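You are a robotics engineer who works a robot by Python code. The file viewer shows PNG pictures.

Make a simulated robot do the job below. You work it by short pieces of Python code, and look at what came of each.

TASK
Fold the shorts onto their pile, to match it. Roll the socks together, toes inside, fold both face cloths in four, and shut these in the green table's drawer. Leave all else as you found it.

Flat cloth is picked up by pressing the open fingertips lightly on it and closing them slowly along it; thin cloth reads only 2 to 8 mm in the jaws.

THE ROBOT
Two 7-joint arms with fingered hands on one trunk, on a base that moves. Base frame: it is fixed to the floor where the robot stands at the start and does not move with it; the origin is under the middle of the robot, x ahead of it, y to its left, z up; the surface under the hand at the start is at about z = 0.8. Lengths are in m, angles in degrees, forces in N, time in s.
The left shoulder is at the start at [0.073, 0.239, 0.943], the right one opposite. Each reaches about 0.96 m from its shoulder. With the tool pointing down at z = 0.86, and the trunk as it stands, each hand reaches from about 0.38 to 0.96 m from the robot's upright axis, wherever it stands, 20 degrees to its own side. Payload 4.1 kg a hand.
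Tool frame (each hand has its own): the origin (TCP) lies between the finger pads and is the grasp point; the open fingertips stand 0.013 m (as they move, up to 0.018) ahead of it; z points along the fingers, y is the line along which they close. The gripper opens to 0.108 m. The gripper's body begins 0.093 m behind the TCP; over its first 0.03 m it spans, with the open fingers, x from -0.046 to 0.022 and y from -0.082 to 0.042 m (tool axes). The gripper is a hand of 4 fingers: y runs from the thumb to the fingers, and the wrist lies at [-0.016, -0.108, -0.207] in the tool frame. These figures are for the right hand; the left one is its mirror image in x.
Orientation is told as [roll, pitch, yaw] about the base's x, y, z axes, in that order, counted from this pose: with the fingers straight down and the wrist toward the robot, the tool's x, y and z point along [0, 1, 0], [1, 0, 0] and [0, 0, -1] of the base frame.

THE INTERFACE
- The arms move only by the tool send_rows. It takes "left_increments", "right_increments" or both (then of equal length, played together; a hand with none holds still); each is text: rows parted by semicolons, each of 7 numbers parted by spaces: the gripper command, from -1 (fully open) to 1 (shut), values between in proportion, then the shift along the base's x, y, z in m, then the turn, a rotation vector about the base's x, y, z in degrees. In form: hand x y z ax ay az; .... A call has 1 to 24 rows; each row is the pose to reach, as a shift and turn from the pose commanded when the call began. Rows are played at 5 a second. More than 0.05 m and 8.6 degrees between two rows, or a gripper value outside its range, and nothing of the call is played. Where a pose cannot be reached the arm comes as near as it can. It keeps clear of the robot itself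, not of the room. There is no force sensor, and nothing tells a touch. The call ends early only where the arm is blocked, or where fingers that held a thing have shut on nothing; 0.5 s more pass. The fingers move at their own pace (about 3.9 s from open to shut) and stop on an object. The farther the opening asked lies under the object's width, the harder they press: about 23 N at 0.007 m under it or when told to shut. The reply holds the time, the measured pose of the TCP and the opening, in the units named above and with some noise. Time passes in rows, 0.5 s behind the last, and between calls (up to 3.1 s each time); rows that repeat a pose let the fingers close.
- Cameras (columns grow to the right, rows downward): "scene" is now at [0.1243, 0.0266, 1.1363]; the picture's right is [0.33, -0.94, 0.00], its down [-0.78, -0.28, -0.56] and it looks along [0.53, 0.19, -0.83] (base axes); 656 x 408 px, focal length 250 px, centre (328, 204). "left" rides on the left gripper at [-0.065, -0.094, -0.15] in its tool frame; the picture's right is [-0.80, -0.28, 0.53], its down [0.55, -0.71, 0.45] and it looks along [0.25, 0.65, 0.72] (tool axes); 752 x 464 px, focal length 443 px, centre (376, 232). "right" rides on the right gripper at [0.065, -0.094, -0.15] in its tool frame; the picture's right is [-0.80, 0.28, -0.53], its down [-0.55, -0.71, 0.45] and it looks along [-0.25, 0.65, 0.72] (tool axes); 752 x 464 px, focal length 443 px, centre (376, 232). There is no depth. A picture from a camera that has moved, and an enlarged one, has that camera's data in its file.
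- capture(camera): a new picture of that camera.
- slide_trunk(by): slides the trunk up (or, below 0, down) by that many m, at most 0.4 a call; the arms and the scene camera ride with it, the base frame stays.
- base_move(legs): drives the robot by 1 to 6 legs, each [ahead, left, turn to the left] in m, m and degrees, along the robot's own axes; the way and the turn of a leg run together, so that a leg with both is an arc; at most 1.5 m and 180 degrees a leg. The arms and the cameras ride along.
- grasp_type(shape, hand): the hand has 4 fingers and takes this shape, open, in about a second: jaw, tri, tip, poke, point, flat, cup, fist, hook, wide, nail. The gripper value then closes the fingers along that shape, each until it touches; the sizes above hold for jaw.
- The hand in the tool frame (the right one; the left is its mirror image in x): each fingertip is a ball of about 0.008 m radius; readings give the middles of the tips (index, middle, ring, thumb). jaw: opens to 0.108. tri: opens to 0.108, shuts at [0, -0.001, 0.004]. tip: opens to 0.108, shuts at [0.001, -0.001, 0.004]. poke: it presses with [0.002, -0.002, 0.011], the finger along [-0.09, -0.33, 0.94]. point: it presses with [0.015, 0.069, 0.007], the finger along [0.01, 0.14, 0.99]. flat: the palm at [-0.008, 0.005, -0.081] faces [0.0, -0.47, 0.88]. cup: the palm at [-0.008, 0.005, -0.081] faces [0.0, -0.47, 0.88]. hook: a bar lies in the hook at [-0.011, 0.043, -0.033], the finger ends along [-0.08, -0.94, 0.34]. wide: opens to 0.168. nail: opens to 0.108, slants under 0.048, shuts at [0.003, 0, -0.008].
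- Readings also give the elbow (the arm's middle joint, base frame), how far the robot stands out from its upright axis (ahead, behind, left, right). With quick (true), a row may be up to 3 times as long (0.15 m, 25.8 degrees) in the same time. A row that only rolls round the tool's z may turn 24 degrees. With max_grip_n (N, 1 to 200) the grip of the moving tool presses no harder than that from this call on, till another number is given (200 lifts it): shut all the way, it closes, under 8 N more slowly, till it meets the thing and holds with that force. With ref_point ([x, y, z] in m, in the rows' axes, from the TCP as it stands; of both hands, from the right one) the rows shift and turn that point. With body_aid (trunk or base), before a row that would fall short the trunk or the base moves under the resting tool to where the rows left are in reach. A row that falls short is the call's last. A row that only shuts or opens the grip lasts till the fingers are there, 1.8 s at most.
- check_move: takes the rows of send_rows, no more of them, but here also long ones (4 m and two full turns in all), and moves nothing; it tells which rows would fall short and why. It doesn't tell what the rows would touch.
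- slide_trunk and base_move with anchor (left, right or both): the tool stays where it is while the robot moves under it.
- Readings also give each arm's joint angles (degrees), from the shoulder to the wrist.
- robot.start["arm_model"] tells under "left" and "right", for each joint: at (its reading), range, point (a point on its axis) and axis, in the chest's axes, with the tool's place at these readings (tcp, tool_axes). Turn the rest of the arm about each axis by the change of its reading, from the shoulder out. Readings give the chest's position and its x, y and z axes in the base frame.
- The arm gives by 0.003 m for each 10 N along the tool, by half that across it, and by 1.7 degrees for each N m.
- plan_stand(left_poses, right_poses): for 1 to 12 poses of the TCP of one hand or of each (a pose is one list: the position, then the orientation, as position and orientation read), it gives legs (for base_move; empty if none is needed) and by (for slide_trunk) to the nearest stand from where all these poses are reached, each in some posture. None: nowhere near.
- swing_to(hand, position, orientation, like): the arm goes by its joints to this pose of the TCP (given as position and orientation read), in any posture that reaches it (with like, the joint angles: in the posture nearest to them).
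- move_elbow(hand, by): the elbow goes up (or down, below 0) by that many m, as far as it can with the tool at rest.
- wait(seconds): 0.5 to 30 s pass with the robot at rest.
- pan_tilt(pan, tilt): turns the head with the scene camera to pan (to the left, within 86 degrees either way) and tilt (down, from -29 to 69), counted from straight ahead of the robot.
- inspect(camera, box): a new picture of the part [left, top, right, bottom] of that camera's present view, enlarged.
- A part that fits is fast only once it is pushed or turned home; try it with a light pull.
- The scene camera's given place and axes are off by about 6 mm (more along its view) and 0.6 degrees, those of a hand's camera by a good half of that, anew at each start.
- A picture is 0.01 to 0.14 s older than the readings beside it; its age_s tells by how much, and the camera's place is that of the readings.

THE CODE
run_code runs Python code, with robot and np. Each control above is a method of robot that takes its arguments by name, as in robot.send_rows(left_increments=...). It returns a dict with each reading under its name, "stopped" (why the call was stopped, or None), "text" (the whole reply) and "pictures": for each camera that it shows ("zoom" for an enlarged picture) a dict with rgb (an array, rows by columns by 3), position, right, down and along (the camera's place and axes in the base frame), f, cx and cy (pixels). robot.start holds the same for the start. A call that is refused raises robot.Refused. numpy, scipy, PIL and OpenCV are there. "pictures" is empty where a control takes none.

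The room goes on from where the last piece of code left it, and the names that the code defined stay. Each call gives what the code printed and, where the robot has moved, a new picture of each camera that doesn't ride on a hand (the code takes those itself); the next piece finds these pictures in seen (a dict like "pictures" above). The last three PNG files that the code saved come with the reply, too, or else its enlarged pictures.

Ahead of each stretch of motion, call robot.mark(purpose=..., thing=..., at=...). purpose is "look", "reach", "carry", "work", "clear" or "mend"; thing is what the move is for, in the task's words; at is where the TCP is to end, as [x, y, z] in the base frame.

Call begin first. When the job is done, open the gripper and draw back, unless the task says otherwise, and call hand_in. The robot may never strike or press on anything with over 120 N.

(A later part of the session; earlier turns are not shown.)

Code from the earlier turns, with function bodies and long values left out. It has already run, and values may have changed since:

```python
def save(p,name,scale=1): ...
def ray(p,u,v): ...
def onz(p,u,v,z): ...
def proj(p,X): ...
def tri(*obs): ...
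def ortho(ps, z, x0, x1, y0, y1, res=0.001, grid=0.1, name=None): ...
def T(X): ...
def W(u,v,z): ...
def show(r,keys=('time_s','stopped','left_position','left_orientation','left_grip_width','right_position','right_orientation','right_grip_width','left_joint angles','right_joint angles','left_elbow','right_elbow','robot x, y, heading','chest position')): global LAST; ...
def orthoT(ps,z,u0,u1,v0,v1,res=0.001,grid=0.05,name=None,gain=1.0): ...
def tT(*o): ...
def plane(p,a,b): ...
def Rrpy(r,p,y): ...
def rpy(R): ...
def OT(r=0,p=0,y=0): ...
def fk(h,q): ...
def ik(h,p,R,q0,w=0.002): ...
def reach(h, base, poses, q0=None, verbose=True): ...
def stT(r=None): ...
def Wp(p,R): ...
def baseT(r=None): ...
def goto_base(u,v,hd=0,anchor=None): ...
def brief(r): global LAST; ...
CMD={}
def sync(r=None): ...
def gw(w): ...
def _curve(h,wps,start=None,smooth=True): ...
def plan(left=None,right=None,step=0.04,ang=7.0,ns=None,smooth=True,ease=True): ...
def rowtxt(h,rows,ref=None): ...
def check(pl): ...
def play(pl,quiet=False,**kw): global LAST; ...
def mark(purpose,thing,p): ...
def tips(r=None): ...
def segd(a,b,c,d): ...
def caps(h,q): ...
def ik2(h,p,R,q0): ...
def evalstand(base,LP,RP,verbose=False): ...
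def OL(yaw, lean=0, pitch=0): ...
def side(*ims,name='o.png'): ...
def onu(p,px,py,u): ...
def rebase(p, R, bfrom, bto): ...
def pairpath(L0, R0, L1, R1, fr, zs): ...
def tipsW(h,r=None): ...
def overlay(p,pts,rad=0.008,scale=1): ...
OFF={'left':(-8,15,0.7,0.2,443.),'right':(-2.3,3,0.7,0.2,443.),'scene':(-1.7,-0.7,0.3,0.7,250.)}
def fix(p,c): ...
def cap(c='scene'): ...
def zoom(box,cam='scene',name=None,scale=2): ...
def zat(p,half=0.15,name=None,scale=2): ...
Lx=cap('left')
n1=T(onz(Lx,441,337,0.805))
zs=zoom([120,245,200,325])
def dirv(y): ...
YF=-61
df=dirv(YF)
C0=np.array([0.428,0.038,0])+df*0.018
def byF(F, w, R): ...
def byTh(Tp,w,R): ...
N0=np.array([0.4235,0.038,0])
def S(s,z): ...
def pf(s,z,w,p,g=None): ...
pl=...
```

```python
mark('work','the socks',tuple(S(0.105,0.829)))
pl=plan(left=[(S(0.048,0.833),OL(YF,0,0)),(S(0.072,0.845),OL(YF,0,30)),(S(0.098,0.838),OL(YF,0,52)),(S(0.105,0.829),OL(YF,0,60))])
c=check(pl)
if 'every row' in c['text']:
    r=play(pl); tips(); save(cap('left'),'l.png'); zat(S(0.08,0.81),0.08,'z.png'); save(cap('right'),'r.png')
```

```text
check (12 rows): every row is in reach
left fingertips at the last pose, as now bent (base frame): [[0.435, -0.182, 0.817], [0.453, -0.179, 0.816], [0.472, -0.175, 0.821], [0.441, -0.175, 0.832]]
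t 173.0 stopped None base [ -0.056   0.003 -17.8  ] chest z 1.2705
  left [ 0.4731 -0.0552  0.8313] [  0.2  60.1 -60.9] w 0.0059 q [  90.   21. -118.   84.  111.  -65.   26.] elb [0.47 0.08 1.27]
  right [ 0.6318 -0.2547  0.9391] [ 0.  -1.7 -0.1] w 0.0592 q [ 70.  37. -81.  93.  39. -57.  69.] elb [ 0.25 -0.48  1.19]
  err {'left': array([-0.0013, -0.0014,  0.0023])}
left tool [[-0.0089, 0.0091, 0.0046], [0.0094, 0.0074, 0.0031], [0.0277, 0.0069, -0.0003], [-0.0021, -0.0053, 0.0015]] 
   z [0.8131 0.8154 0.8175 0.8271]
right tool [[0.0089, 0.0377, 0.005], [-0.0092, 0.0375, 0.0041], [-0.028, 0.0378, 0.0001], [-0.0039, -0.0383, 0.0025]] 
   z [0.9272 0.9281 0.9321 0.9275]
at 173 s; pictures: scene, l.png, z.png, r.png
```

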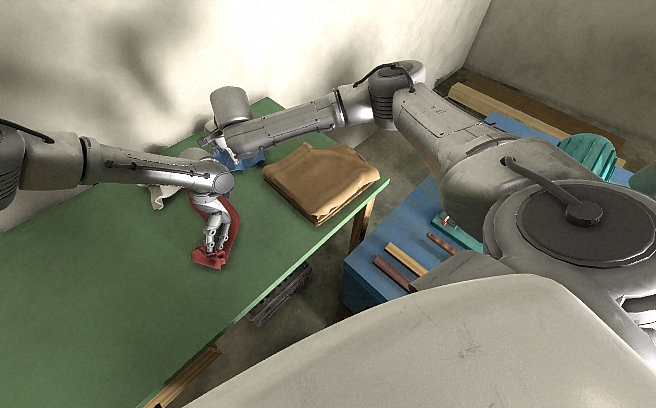

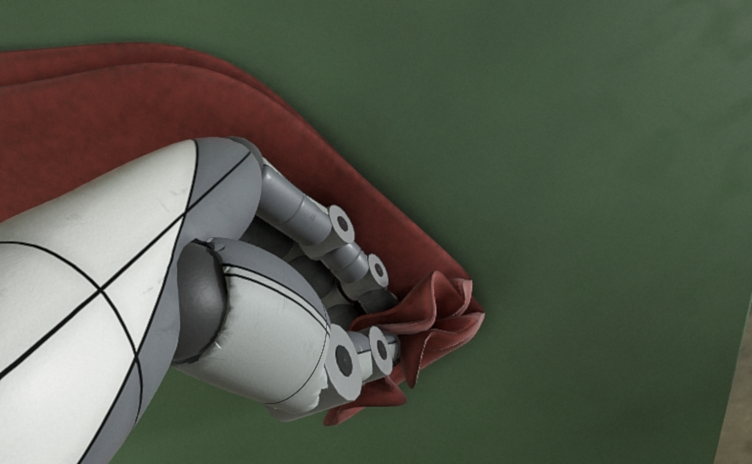

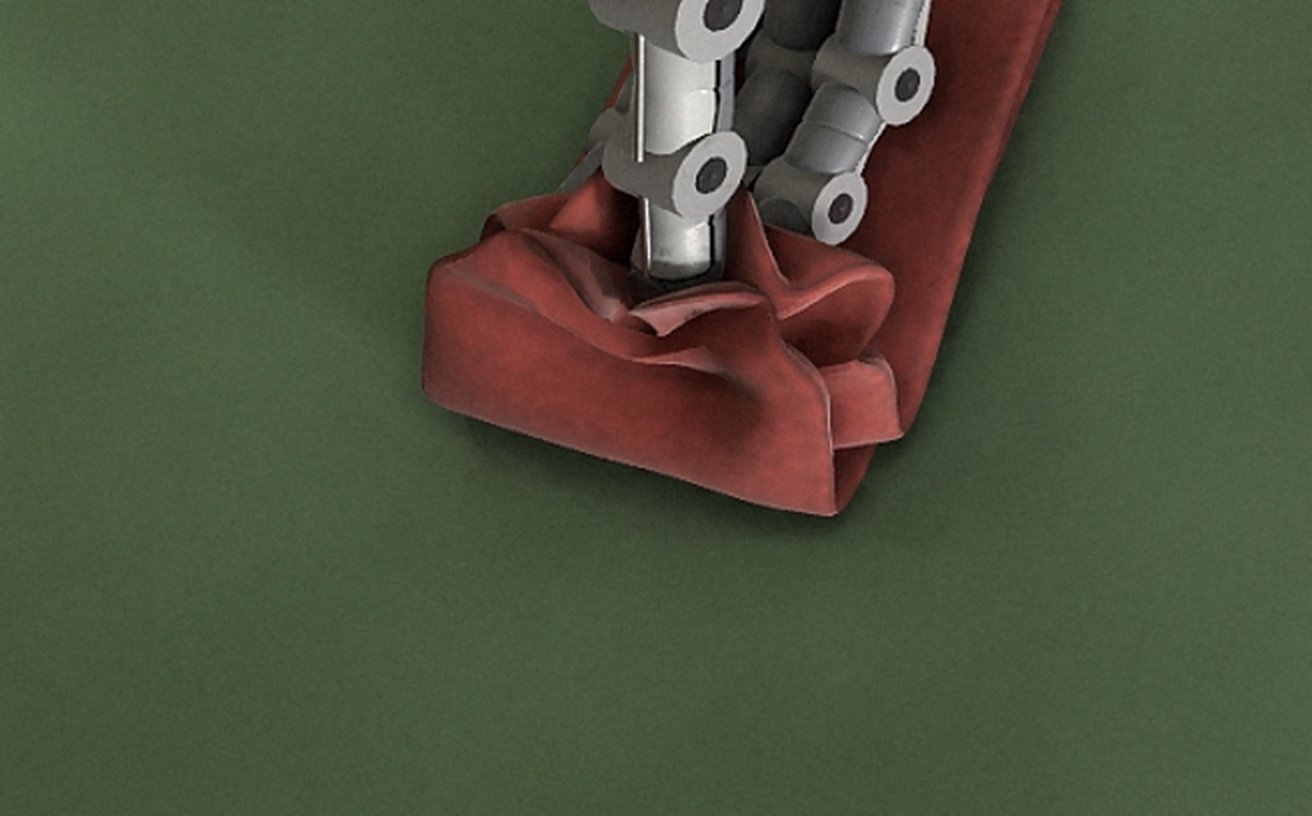

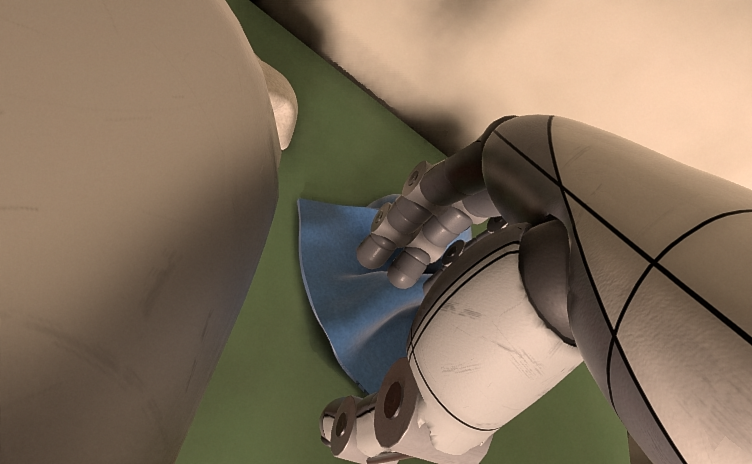

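```python
mark('work','the socks',tuple(S(0.115,0.827)))
pl=plan(left=[(S(0.105,0.829),),(S(0.108,0.829),),(S(0.116,0.826),)],right=[((0.60,-0.33,0.96),),((0.56,-0.42,0.99),),((0.52,-0.50,1.0),OL(0),gw(0.06))])
c=check(pl); r=play(pl,quiet=True)
pl=plan(left=[(S(0.112,0.834),None,gw(0.02)),(S(0.135,0.838),None,gw(0.028)),(S(0.155,0.85),OL(YF,0,52),gw(0.04)),(S(0.14,0.885),OL(YF,0,25),gw(0.06)),(S(0.10,0.885),OL(YF,0,-10),gw(0.08))],ns=[5,3,2,0,0])
c=check(pl)
if 'every row' in c['text']:
    r=play(pl); save(cap('left'),'l.png'); Zq=zat(S(0.1,0.81),0.08,'z.png')
```

```text
check (7 rows): every row is in reach
left fingertips at the last pose, as now bent (base frame): [[0.438, -0.191, 0.815], [0.456, -0.187, 0.817], [0.474, -0.184, 0.821], [0.443, -0.184, 0.83]]
right fingertips at the last pose, as now bent (base frame): [[0.408, -0.62, 0.996], [0.403, -0.637, 0.996], [0.399, -0.656, 1.0], [0.332, -0.613, 0.997]]
check (19 rows): every row is in reach
left fingertips at the last pose, as now bent (base frame): [[0.436, -0.185, 0.883], [0.454, -0.177, 0.883], [0.471, -0.17, 0.886], [0.44, -0.167, 0.882]]
t 180.2 stopped None base [ -0.056   0.003 -17.8  ] chest z 1.2708
  left [ 0.4712 -0.0518  0.886 ] [  0.2 -10.  -61.3] w 0.0843 q [  60.   62. -103.  124.   -5.  -36.   85.] elb [0.43 0.39 1.21]
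  right [ 0.5215 -0.4994  0.9994] [ 0.2  0.2 -0. ] w 0.0592 q [ 67.  71. -80. 106.  58. -44.  48.] elb [ 0.09 -0.61  1.28]
  err {'left': array([-0.0008, -0.0023,  0.001 ])}
at 180 s; pictures: scene, l.png, z.png
```

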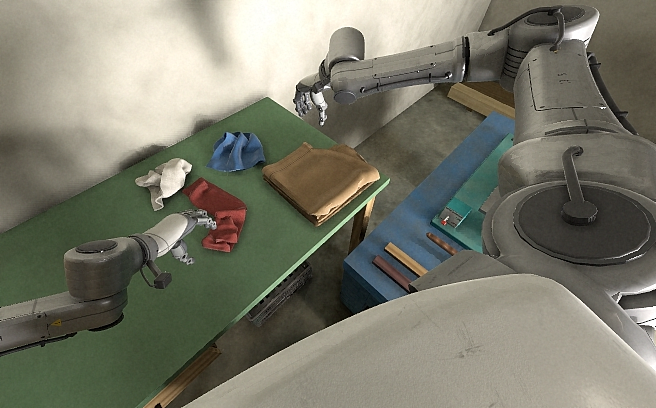

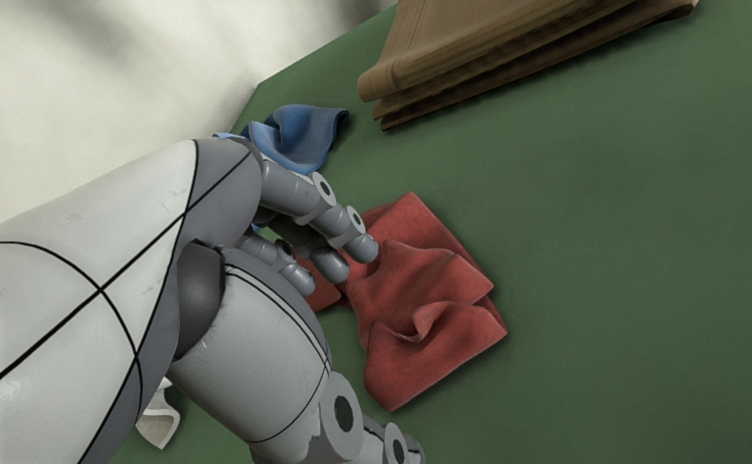

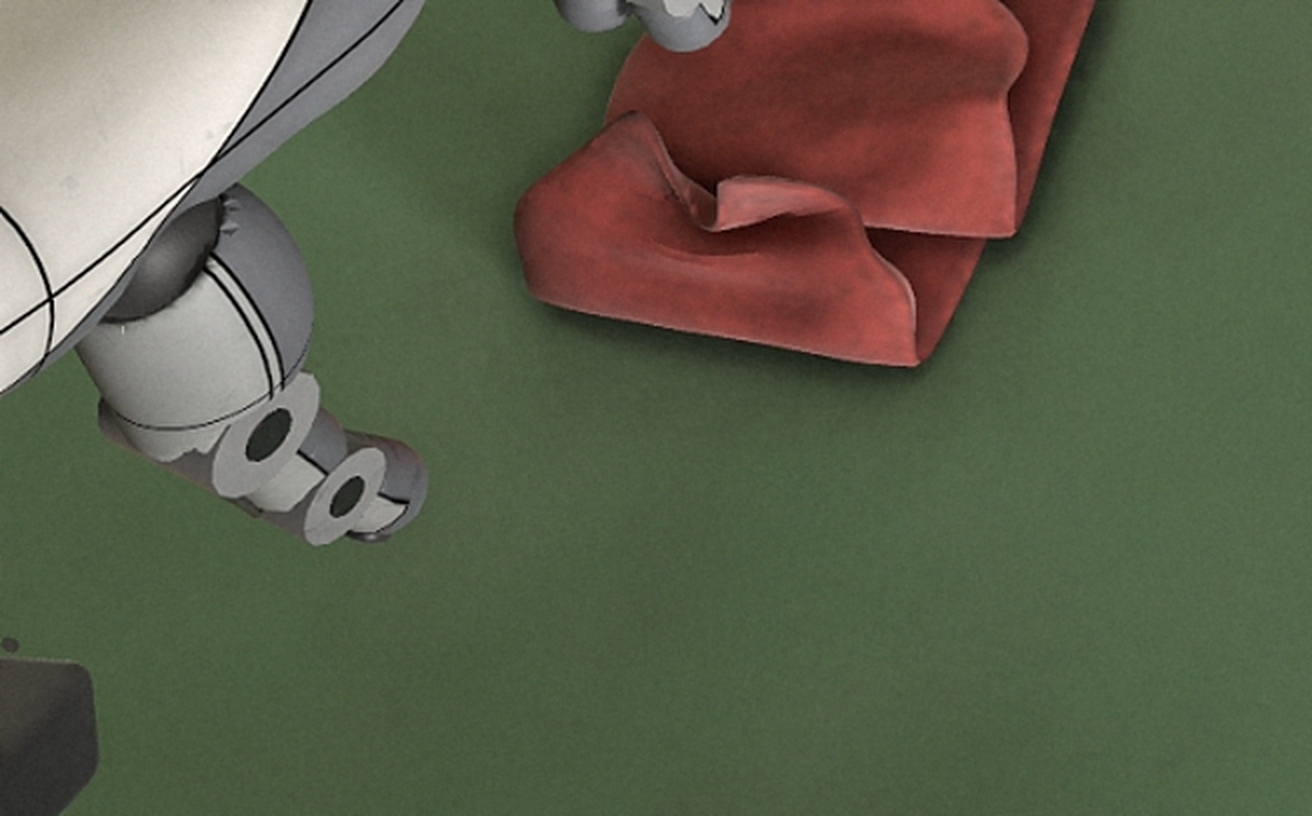

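```python
Zq=zat((0.57,-0.1,0.81),0.15,'z.png'); Lx=cap('left'); Lz=zoom([290,170,560,440],cam='left',name='l.png',scale=1.5)
side(orthoT(Zq,0.81,0.38,0.78,-0.26,0.06,res=0.0005),orthoT(Lx,0.81,0.38,0.78,-0.26,0.06,res=0.0005))
```

```text
at 180 s; pictures: z.png, l.png, o.png
```

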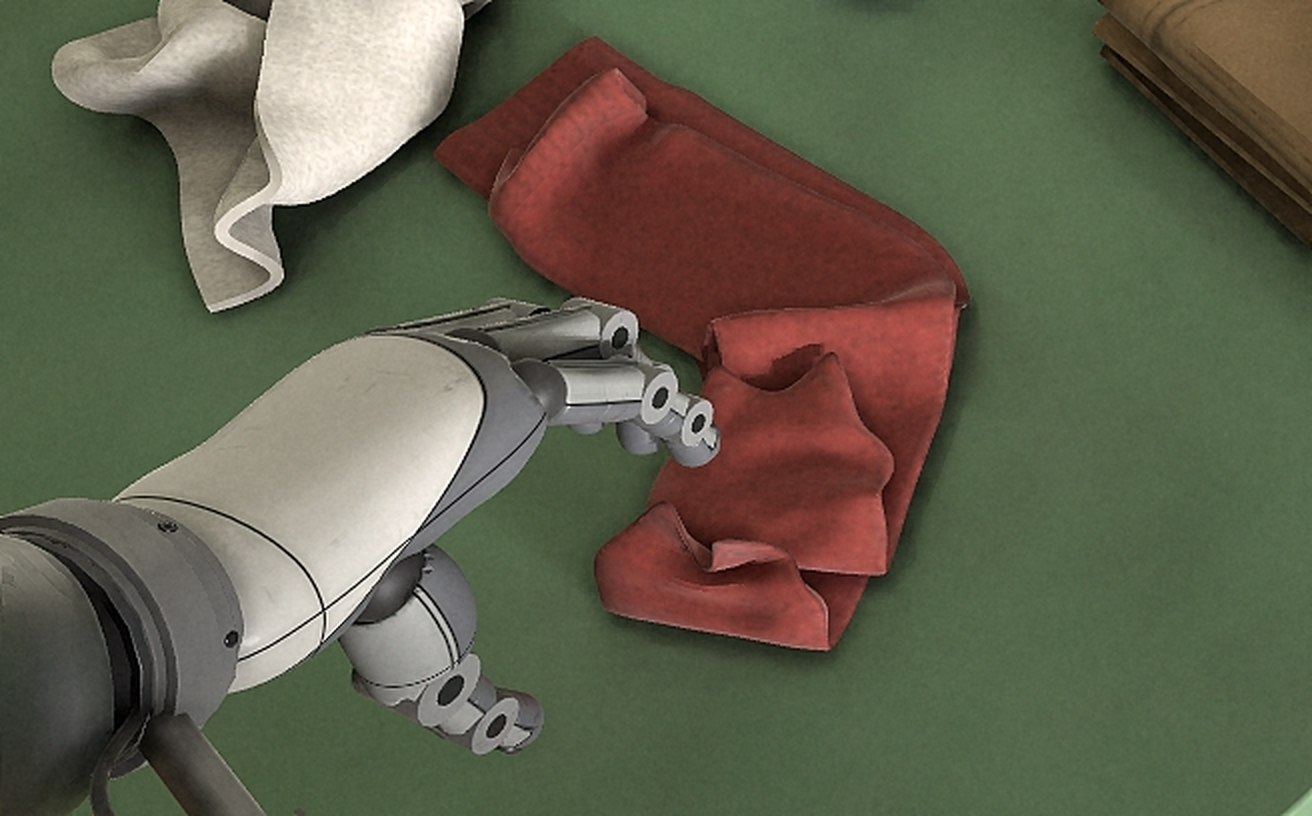

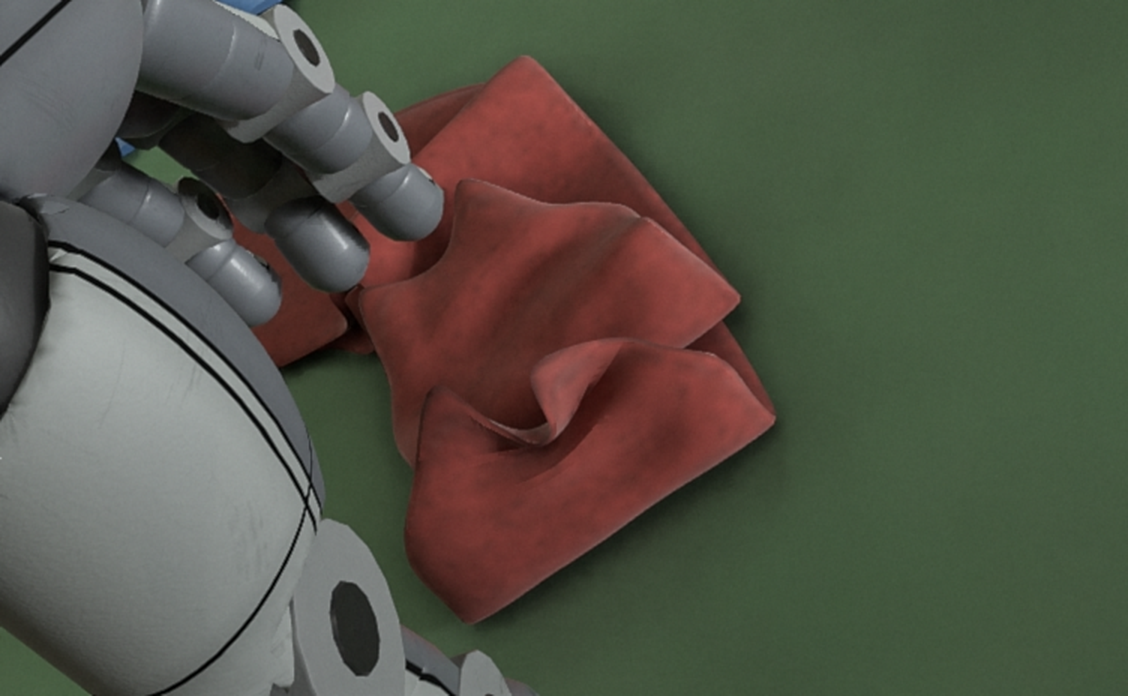

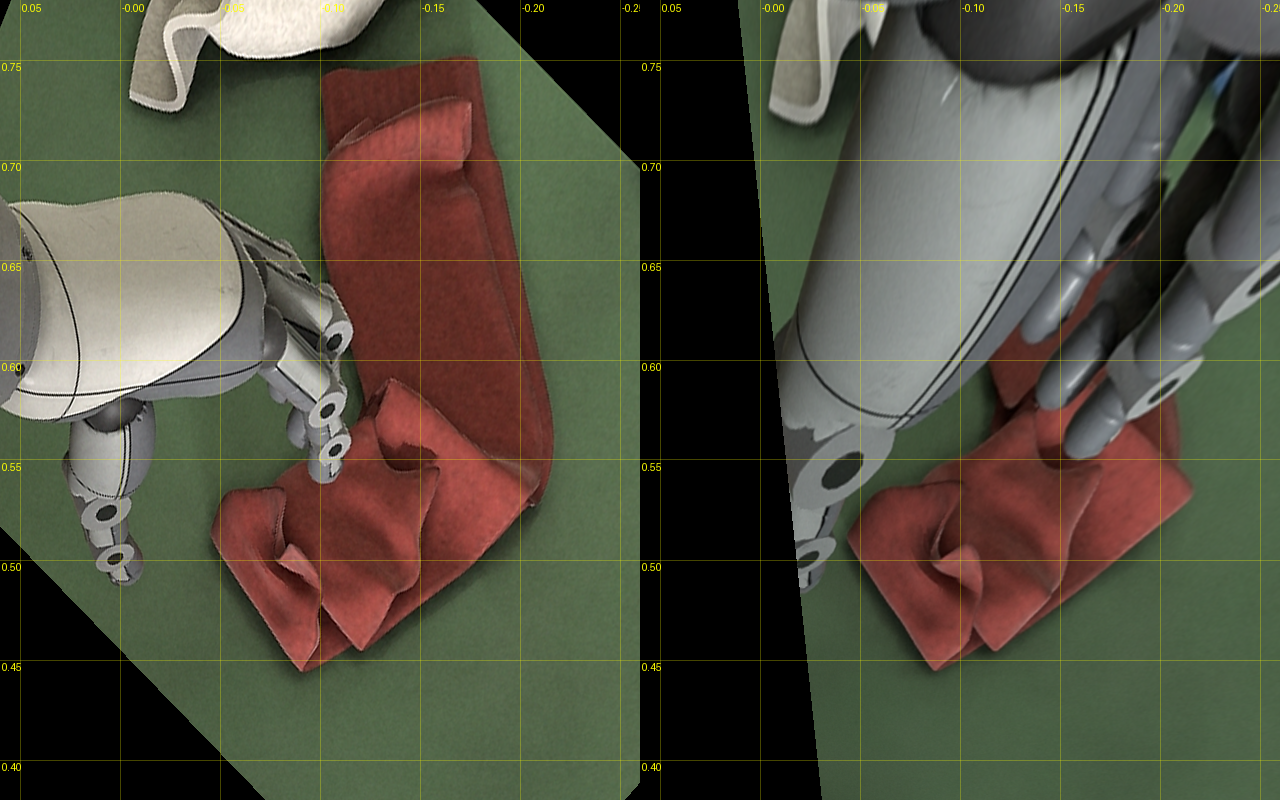

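```python
YF=-56; df=dirv(YF); N0=np.array([0.481,-0.067,0])
def pft(sf,zf,st,zt,g=None):
    d=np.hypot(sf-st,zf-zt); p=np.degrees(np.arctan2(zt-zf,sf-st)); w=d-0.016
    return pf(sf,zf,w,p,g)
mark('work','the socks',tuple(S(0.04,0.82)))
pl=plan(left=[pft(0.052,0.845,-0.02,0.836),pft(0.052,0.8165,-0.02,0.808)],ns=[6,4])
c=check(pl); r=play(pl); tips(); save(cap('left'),'l0.png')
pl=plan(left=[pft(0.052,0.8165,0.003,0.808),pft(0.052,0.8165,0.011,0.822),pft(0.052,0.8165,0.026,0.834)],ns=[5,4,5],smooth=False)
c=check(pl); r=play(pl,max_grip_n=10); tips(); save(cap('left'),'l.png'); Zq=zat(S(0.04,0.81),0.08,'z.png')
```

```text
check (10 rows): every row is in reach
left fingertips at the last pose, as now bent (base frame): [[0.458, -0.255, 0.817], [0.476, -0.248, 0.818], [0.493, -0.242, 0.822], [0.441, -0.16, 0.808]]
t 182.6 stopped None base [ -0.056   0.003 -17.8  ] chest z 1.2705
  left [ 0.4887 -0.0815  0.8176] [  0.1  -7.  -56.1] w 0.0567 q [  58.   52. -103.  113.   -3.  -39.   88.] elb [0.44 0.34 1.16]
  right [ 0.5209 -0.4989  1.0002] [ 0.1  0.1 -0. ] w 0.0592 q [ 68.  71. -80. 106.  58. -44.  48.] elb [ 0.09 -0.61  1.28]
  err {'left': array([-0.001 , -0.0016,  0.0014])}
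left tool [[-0.0082, 0.0368, 0.004], [0.0098, 0.0361, 0.0039], [0.0286, 0.0355, 0.0003], [0.0037, -0.037, 0.0031]] 
   z [0.8101 0.8101 0.8137 0.802 ]
right tool [[0.0089, 0.0377, 0.005], [-0.0092, 0.0379, 0.0045], [-0.028, 0.0378, 0.0001], [-0.0039, -0.0383, 0.0025]] 
   z [0.9871 0.9876 0.992  0.9898]
check (14 rows): every row is in reach
left fingertips at the last pose, as now bent (base frame): [[0.461, -0.259, 0.805], [0.478, -0.254, 0.805], [0.496, -0.25, 0.809], [0.453, -0.199, 0.847]]
t 186.7 stopped None base [ -0.056   0.003 -17.8  ] chest z 1.2698
  left [ 0.5034 -0.102   0.8286] [  0.1  34.  -55.9] w 0.0146 q [  95.   28. -125.   98.   88.  -36.   50.] elb [0.48 0.11 1.32]
  right [ 0.5208 -0.4994  1.    ] [0.2 0.1 0. ] w 0.0592 q [ 68.  71. -80. 107.  58. -44.  48.] elb [ 0.09 -0.61  1.28]
  err {'left': array([-0.0006, -0.0008,  0.    ])}
left tool [[-0.0078, 0.014, 0.0031], [0.0097, 0.0162, 0.0047], [0.0277, 0.0125, -0.0001], [-0.001, -0.0099, 0.0021]] 
   z [0.8102 0.8077 0.8137 0.8244]
right tool [[0.0089, 0.0377, 0.005], [-0.0092, 0.0379, 0.0045], [-0.028, 0.0378, 0.0001], [-0.0039, -0.0383, 0.0025]] 
   z [0.987  0.9874 0.9917 0.9896]
at 187 s; pictures: scene, l0.png, l.png, z.png
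```

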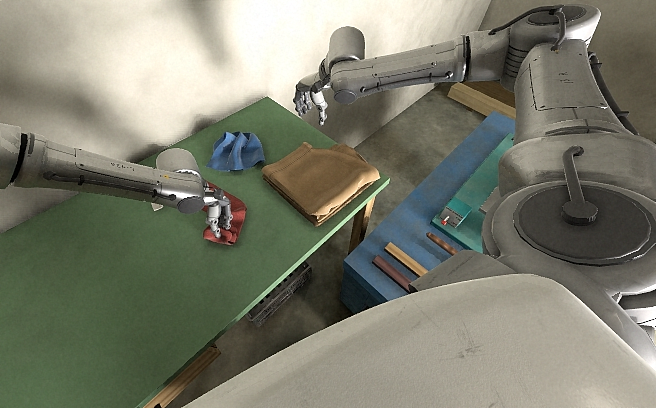

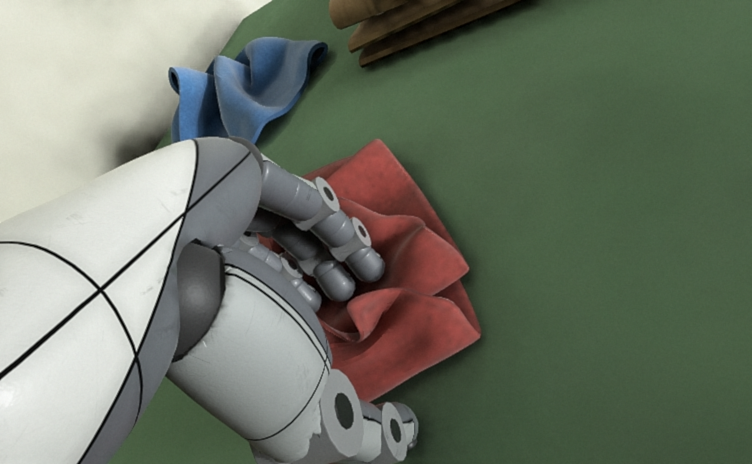

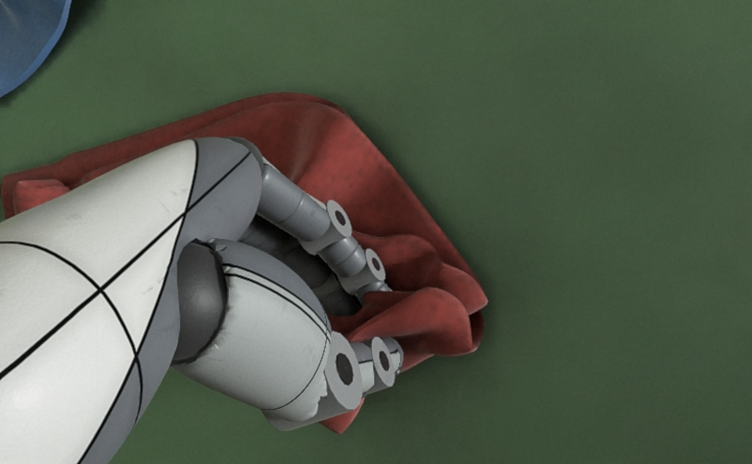

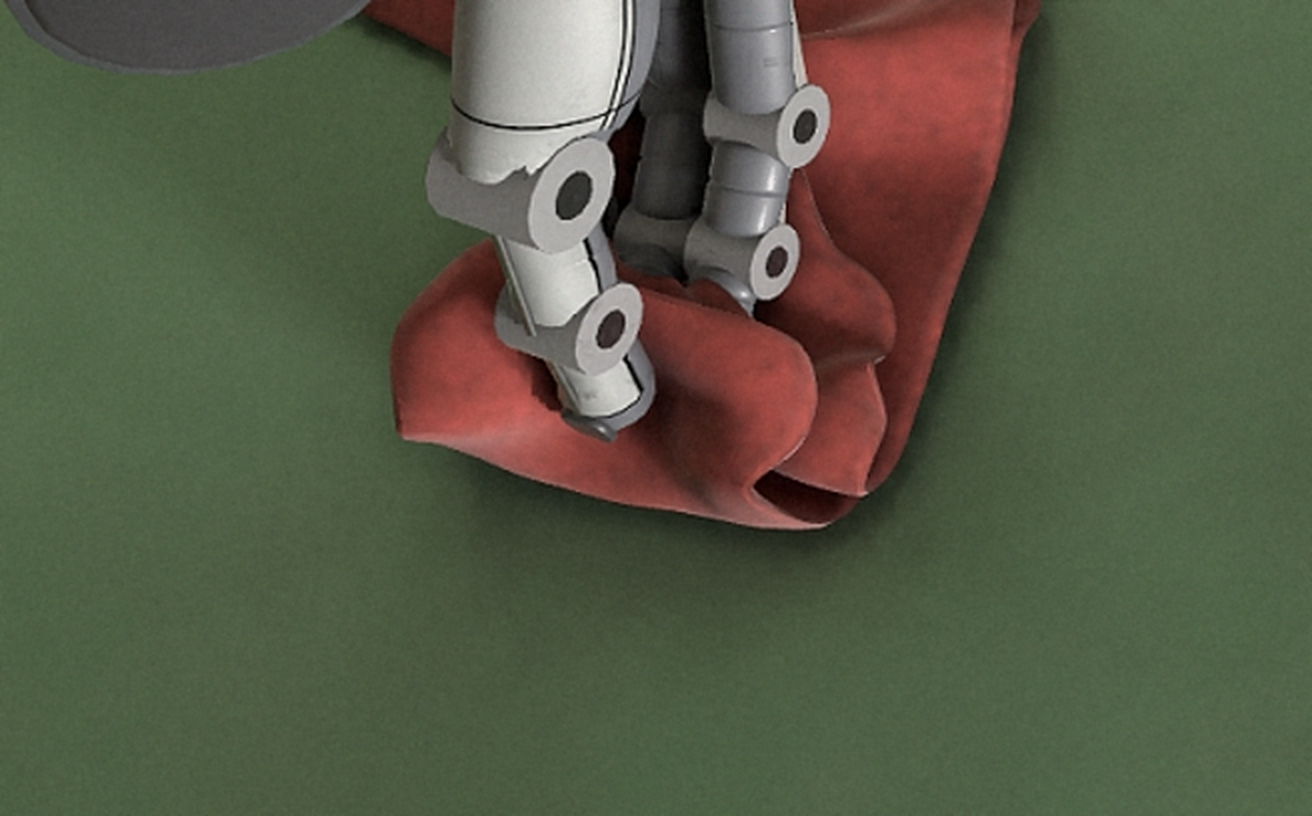

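```python
p0=CMD['left'][0].copy()
pl=plan(left=[(p0+[0,0,-0.003],None,gw(0.004)),(p0-df*0.045+[0,0,-0.003],)],ns=[4,6])
r=play(pl); tips(); Zq=zat(S(0.04,0.81),0.13,'z0.png')
p1=CMD['left'][0].copy()
pl=plan(left=[(p1+df*0.008+[0,0,0.016],OL(YF,0,44)),(p1+df*0.03+[0,0,0.016],OL(YF,0,54))],ns=[3,3])
r=play(pl); tips(); save(cap('left'),'l.png'); Zq=zat(S(0.02,0.81),0.08,'z.png')
```

```text
t 190.2 stopped None base [ -0.056   0.003 -17.8  ] chest z 1.2669
  left [ 0.4787 -0.0639  0.8255] [  0.1  34.  -55.9] w 0.0112 q [  93.   34. -125.  107.   77.  -37.   58.] elb [0.48 0.15 1.32]
  right [ 0.5209 -0.4995  0.9999] [0.2 0.1 0. ] w 0.0592 q [ 68.  71. -80. 107.  58. -44.  48.] elb [ 0.09 -0.61  1.28]
  err {'left': array([-0.0002, -0.0001, -0.0001])}
left tool [[-0.0086, 0.0116, 0.0029], [0.0103, 0.0137, 0.0034], [0.0276, 0.008, 0.0], [-0.0007, -0.0071, 0.0012]] 
   z [0.8086 0.807  0.8131 0.8205]
right tool [[0.0089, 0.0377, 0.005], [-0.0092, 0.0379, 0.0045], [-0.028, 0.0378, 0.0001], [-0.0039, -0.0383, 0.0025]] 
   z [0.9869 0.9873 0.9916 0.9895]
t 191.9 stopped None base [ -0.056   0.003 -17.8  ] chest z 1.2691
  left [ 0.4952 -0.0889  0.8414] [  0.   54.1 -56.2] w 0.0102 q [  91.   21. -117.   81.  112.  -62.   28.] elb [0.47 0.08 1.28]
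  right [ 0.5211 -0.4996  0.9997] [0.2 0.1 0. ] w 0.0592 q [ 68.  71. -80. 107.  58. -44.  48.] elb [ 0.09 -0.61  1.28]
  err {'left': array([-0.0005, -0.0001, -0.0002])}
left tool [[-0.0084, 0.0114, 0.0033], [0.0103, 0.0137, 0.0034], [0.0276, 0.008, 0.0], [-0.0016, -0.0069, 0.0017]] 
   z [0.8222 0.8203 0.8269 0.838 ]
right tool [[0.0089, 0.0377, 0.005], [-0.0092, 0.0379, 0.0045], [-0.028, 0.0378, 0.0001], [-0.0039, -0.0383, 0.0025]] 
   z [0.9867 0.9871 0.9914 0.9893]
at 192 s; pictures: scene, z0.png, l.png, z.png
```

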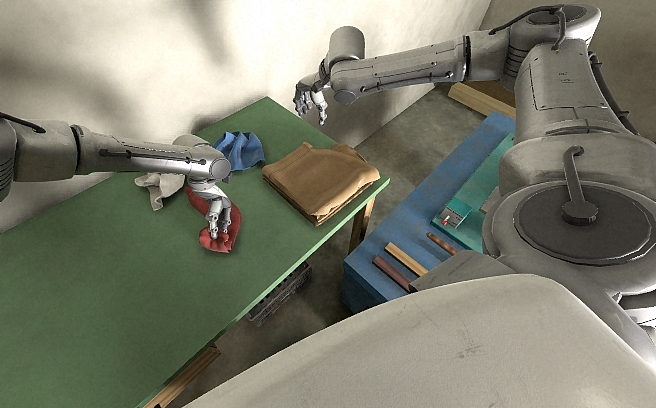

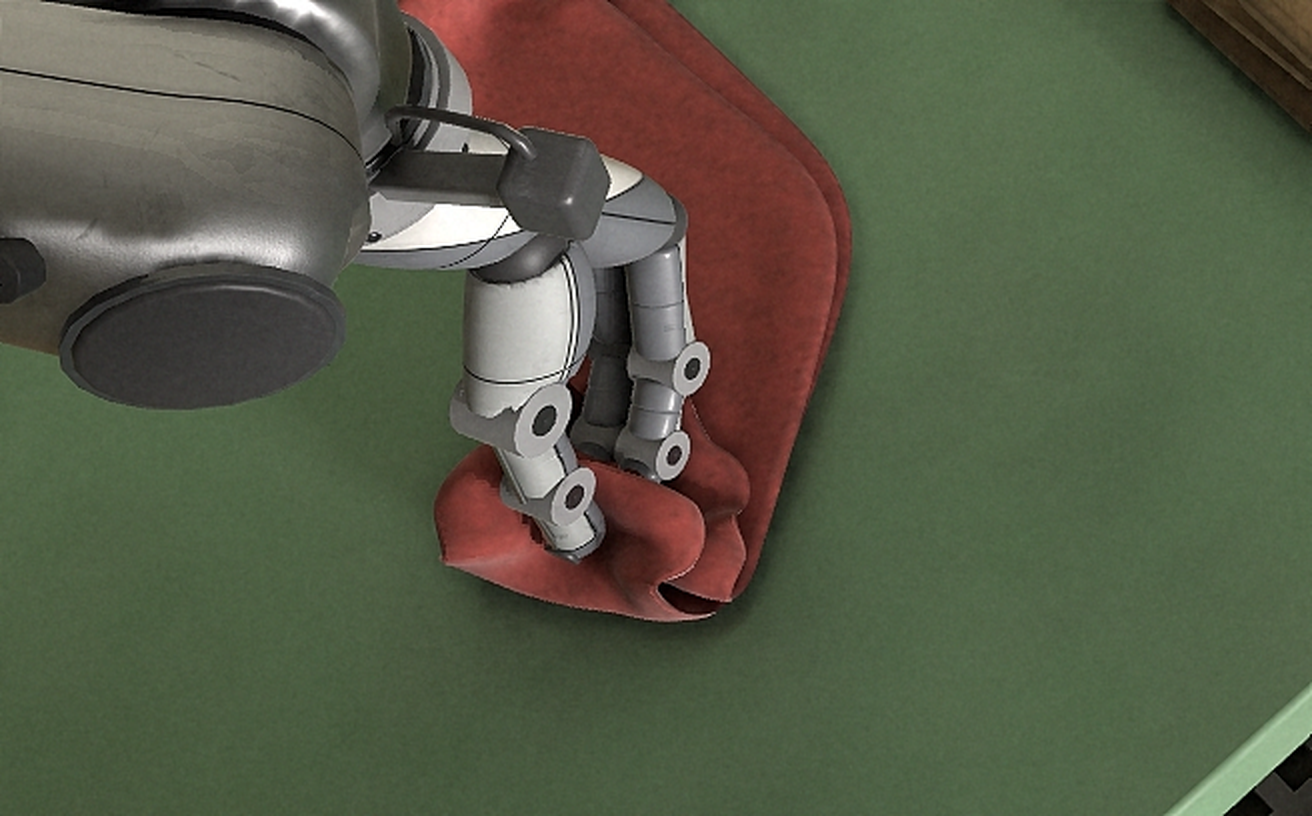

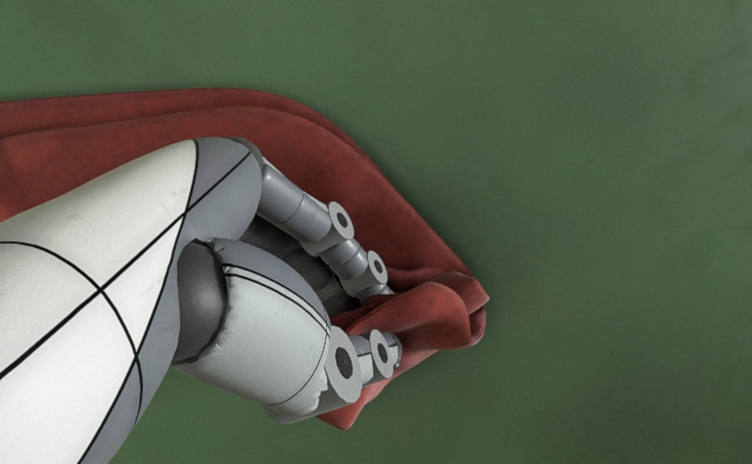

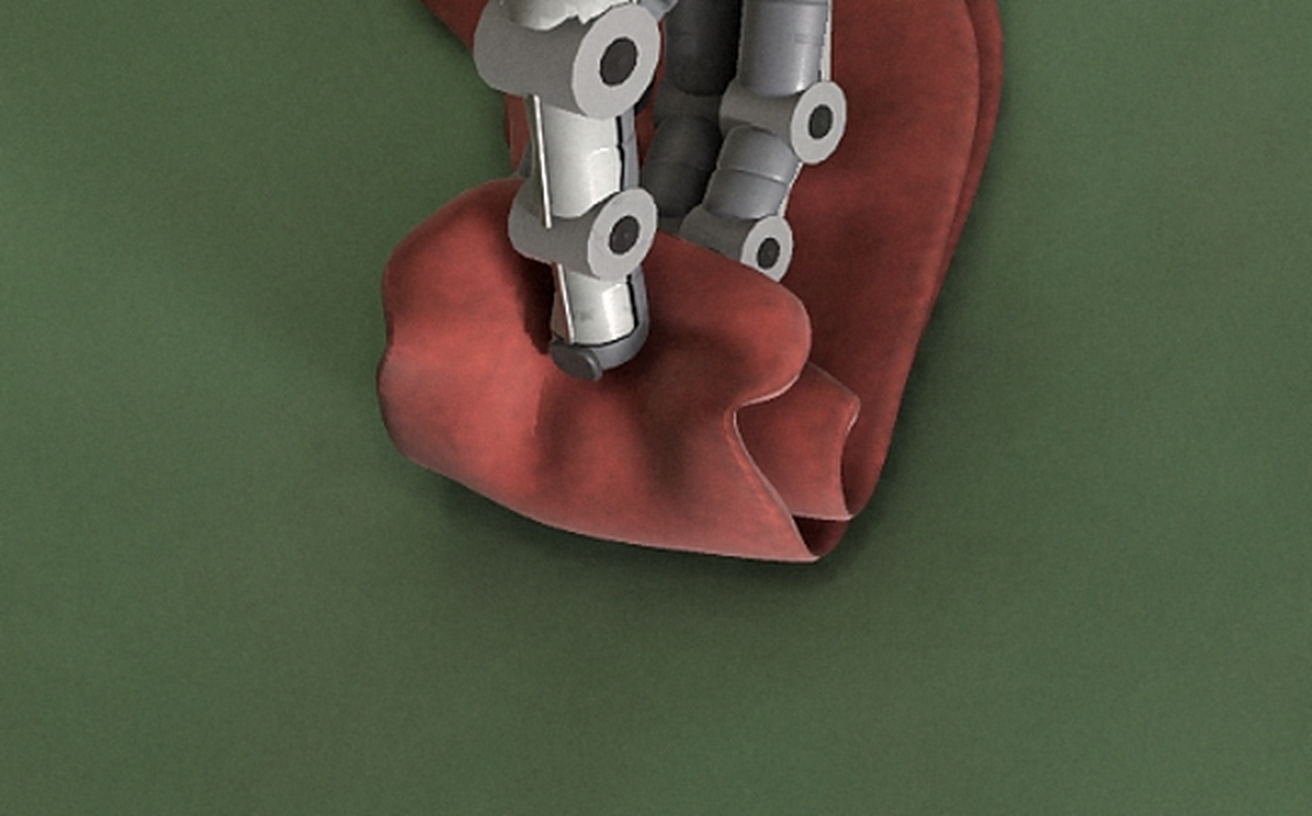

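```python
def release_back(yaw,lift=0.0,back=0.0,wopen=0.028,wnext=0.07,z=0.885,pit=-8,yaw2=None):
    p,R=CMD['left']; d=dirv(yaw); w0=LAST['left_grip_width']; Y=R[:,1]
    p1=p-Y*(wopen-w0)/2
    return plan(left=[(p1,None,gw(wopen)),(p1+d*0.022+[0,0,0.004],None,gw(wopen+0.004)),(p1+d*0.035+[0,0,0.025],OL(yaw,0,42),gw(wopen+0.015)),
                      (np.r_[(p+d*0.02)[:2],z+0.005],OL(yaw,0,20),gw((wopen+wnext)/2+0.008)),(np.r_[(p-d*back)[:2],z],OL(yaw if yaw2 is None else yaw2,0,pit),gw(wnext))],ns=[5,2,2,3,3])
pl=release_back(YF,back=0.03)
c=check(pl)
if 'every row' in c['text']:
    r=play(pl); Lx=cap('left'); Lz=zoom([290,170,560,440],cam='left',name='l.png',scale=1.5); Zq=zat((0.55,-0.11,0.81),0.12,'z.png')
    side(orthoT(Zq,0.815,0.40,0.78,-0.26,0.02,res=0.0005),orthoT(Lx,0.815,0.40,0.78,-0.26,0.02,res=0.0005))
```

```text
check (17 rows): every row is in reach
left fingertips at the last pose, as now bent (base frame): [[0.44, -0.202, 0.884], [0.459, -0.198, 0.884], [0.474, -0.187, 0.886], [0.442, -0.182, 0.882]]
t 196.0 stopped None base [ -0.056   0.003 -17.8  ] chest z 1.27
  left [ 0.4785 -0.0636  0.8852] [  0.3  -7.9 -56.3] w 0.071 q [  66.   59. -107.  124.   -2.  -42.   91.] elb [0.45 0.36 1.23]
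  right [ 0.5213 -0.4995  0.9995] [ 0.2  0.2 -0. ] w 0.0592 q [ 68.  71. -80. 106.  58. -44.  48.] elb [ 0.09 -0.61  1.28]
  err {'left': array([-0.0004,  0.0003,  0.0002])}
at 196 s; pictures: scene, l.png, z.png, o.png
```

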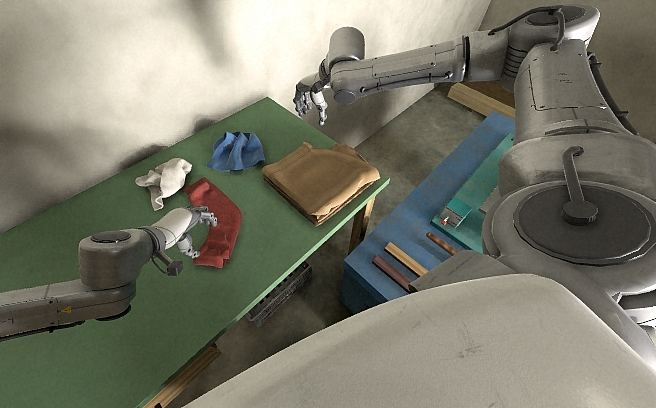

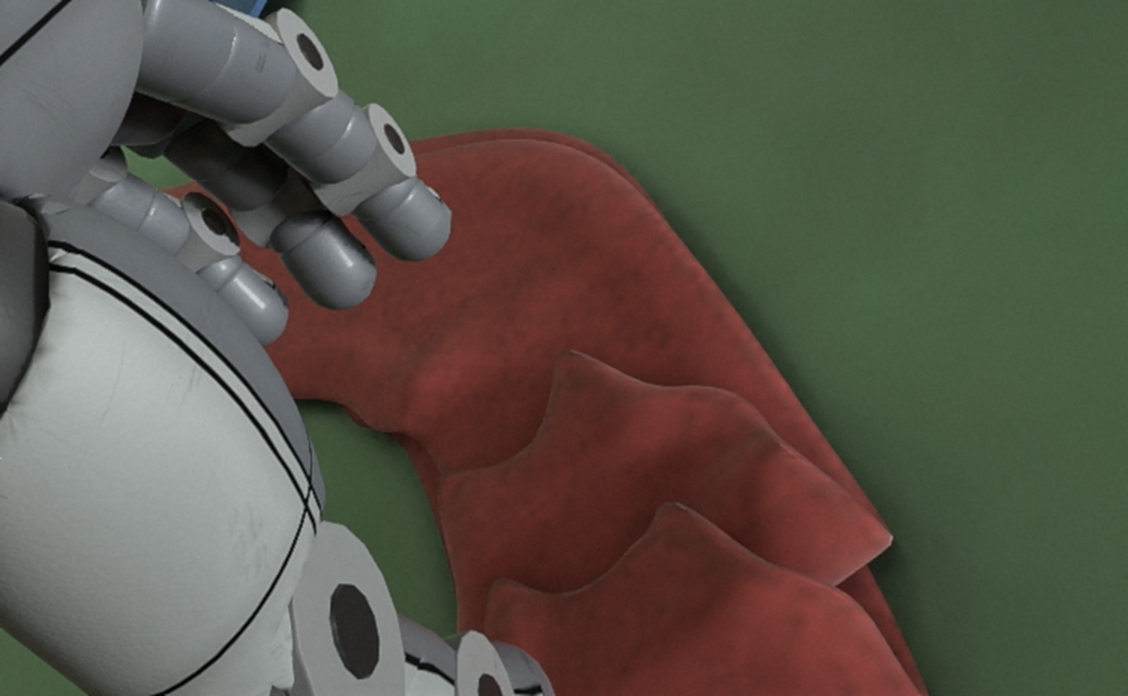

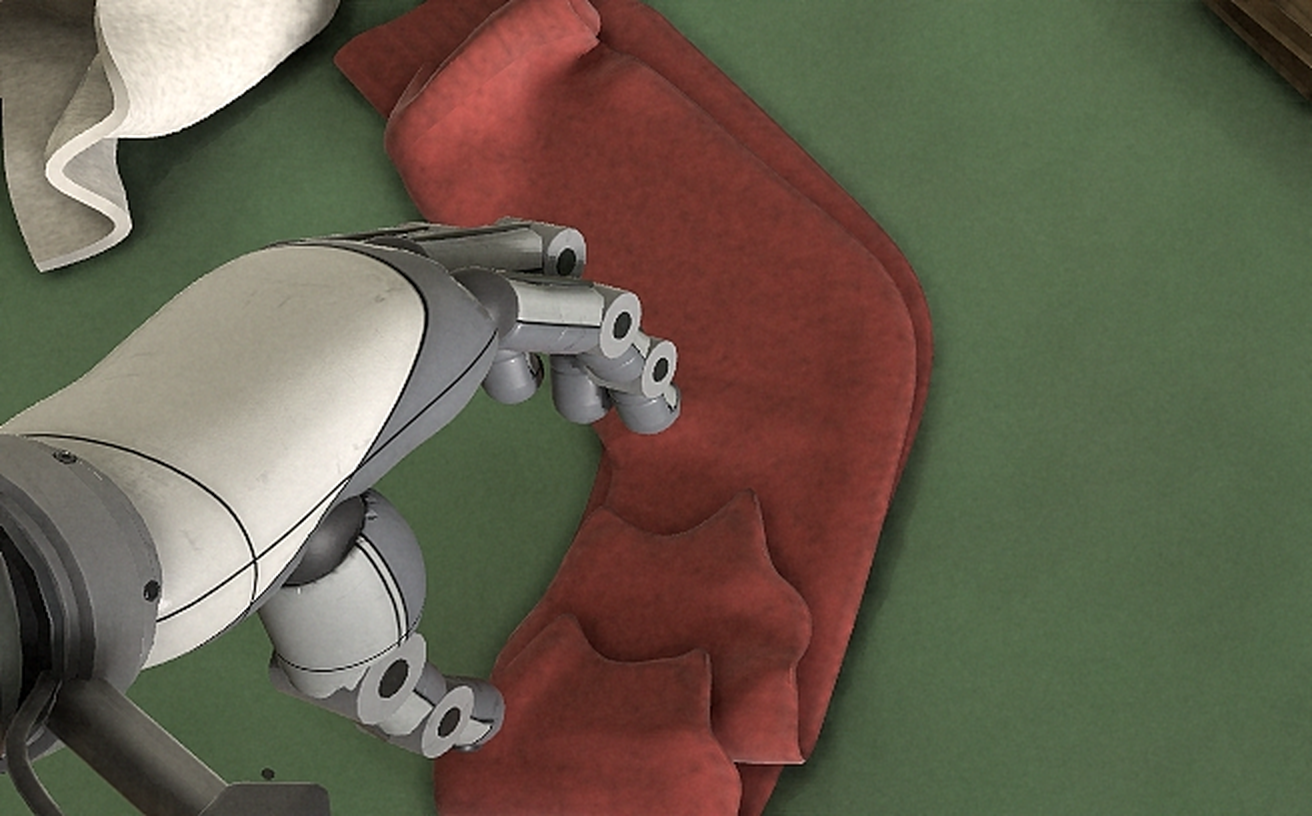

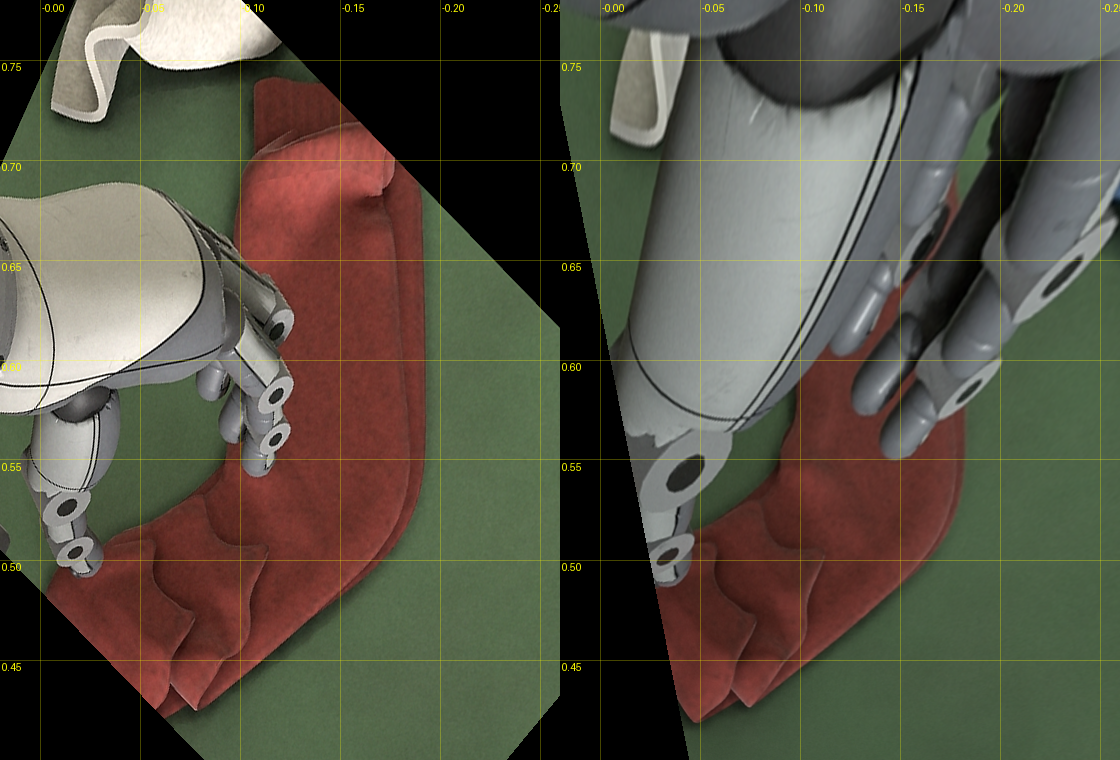

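```python
Zq=zat((0.48,-0.06,0.81),0.10,'z.png'); orthoT(Zq,0.81,0.38,0.62,-0.22,0.06,res=0.0003,grid=0.02,name='o.png');
```

```text
at 196 s; pictures: z.png, o.png
```

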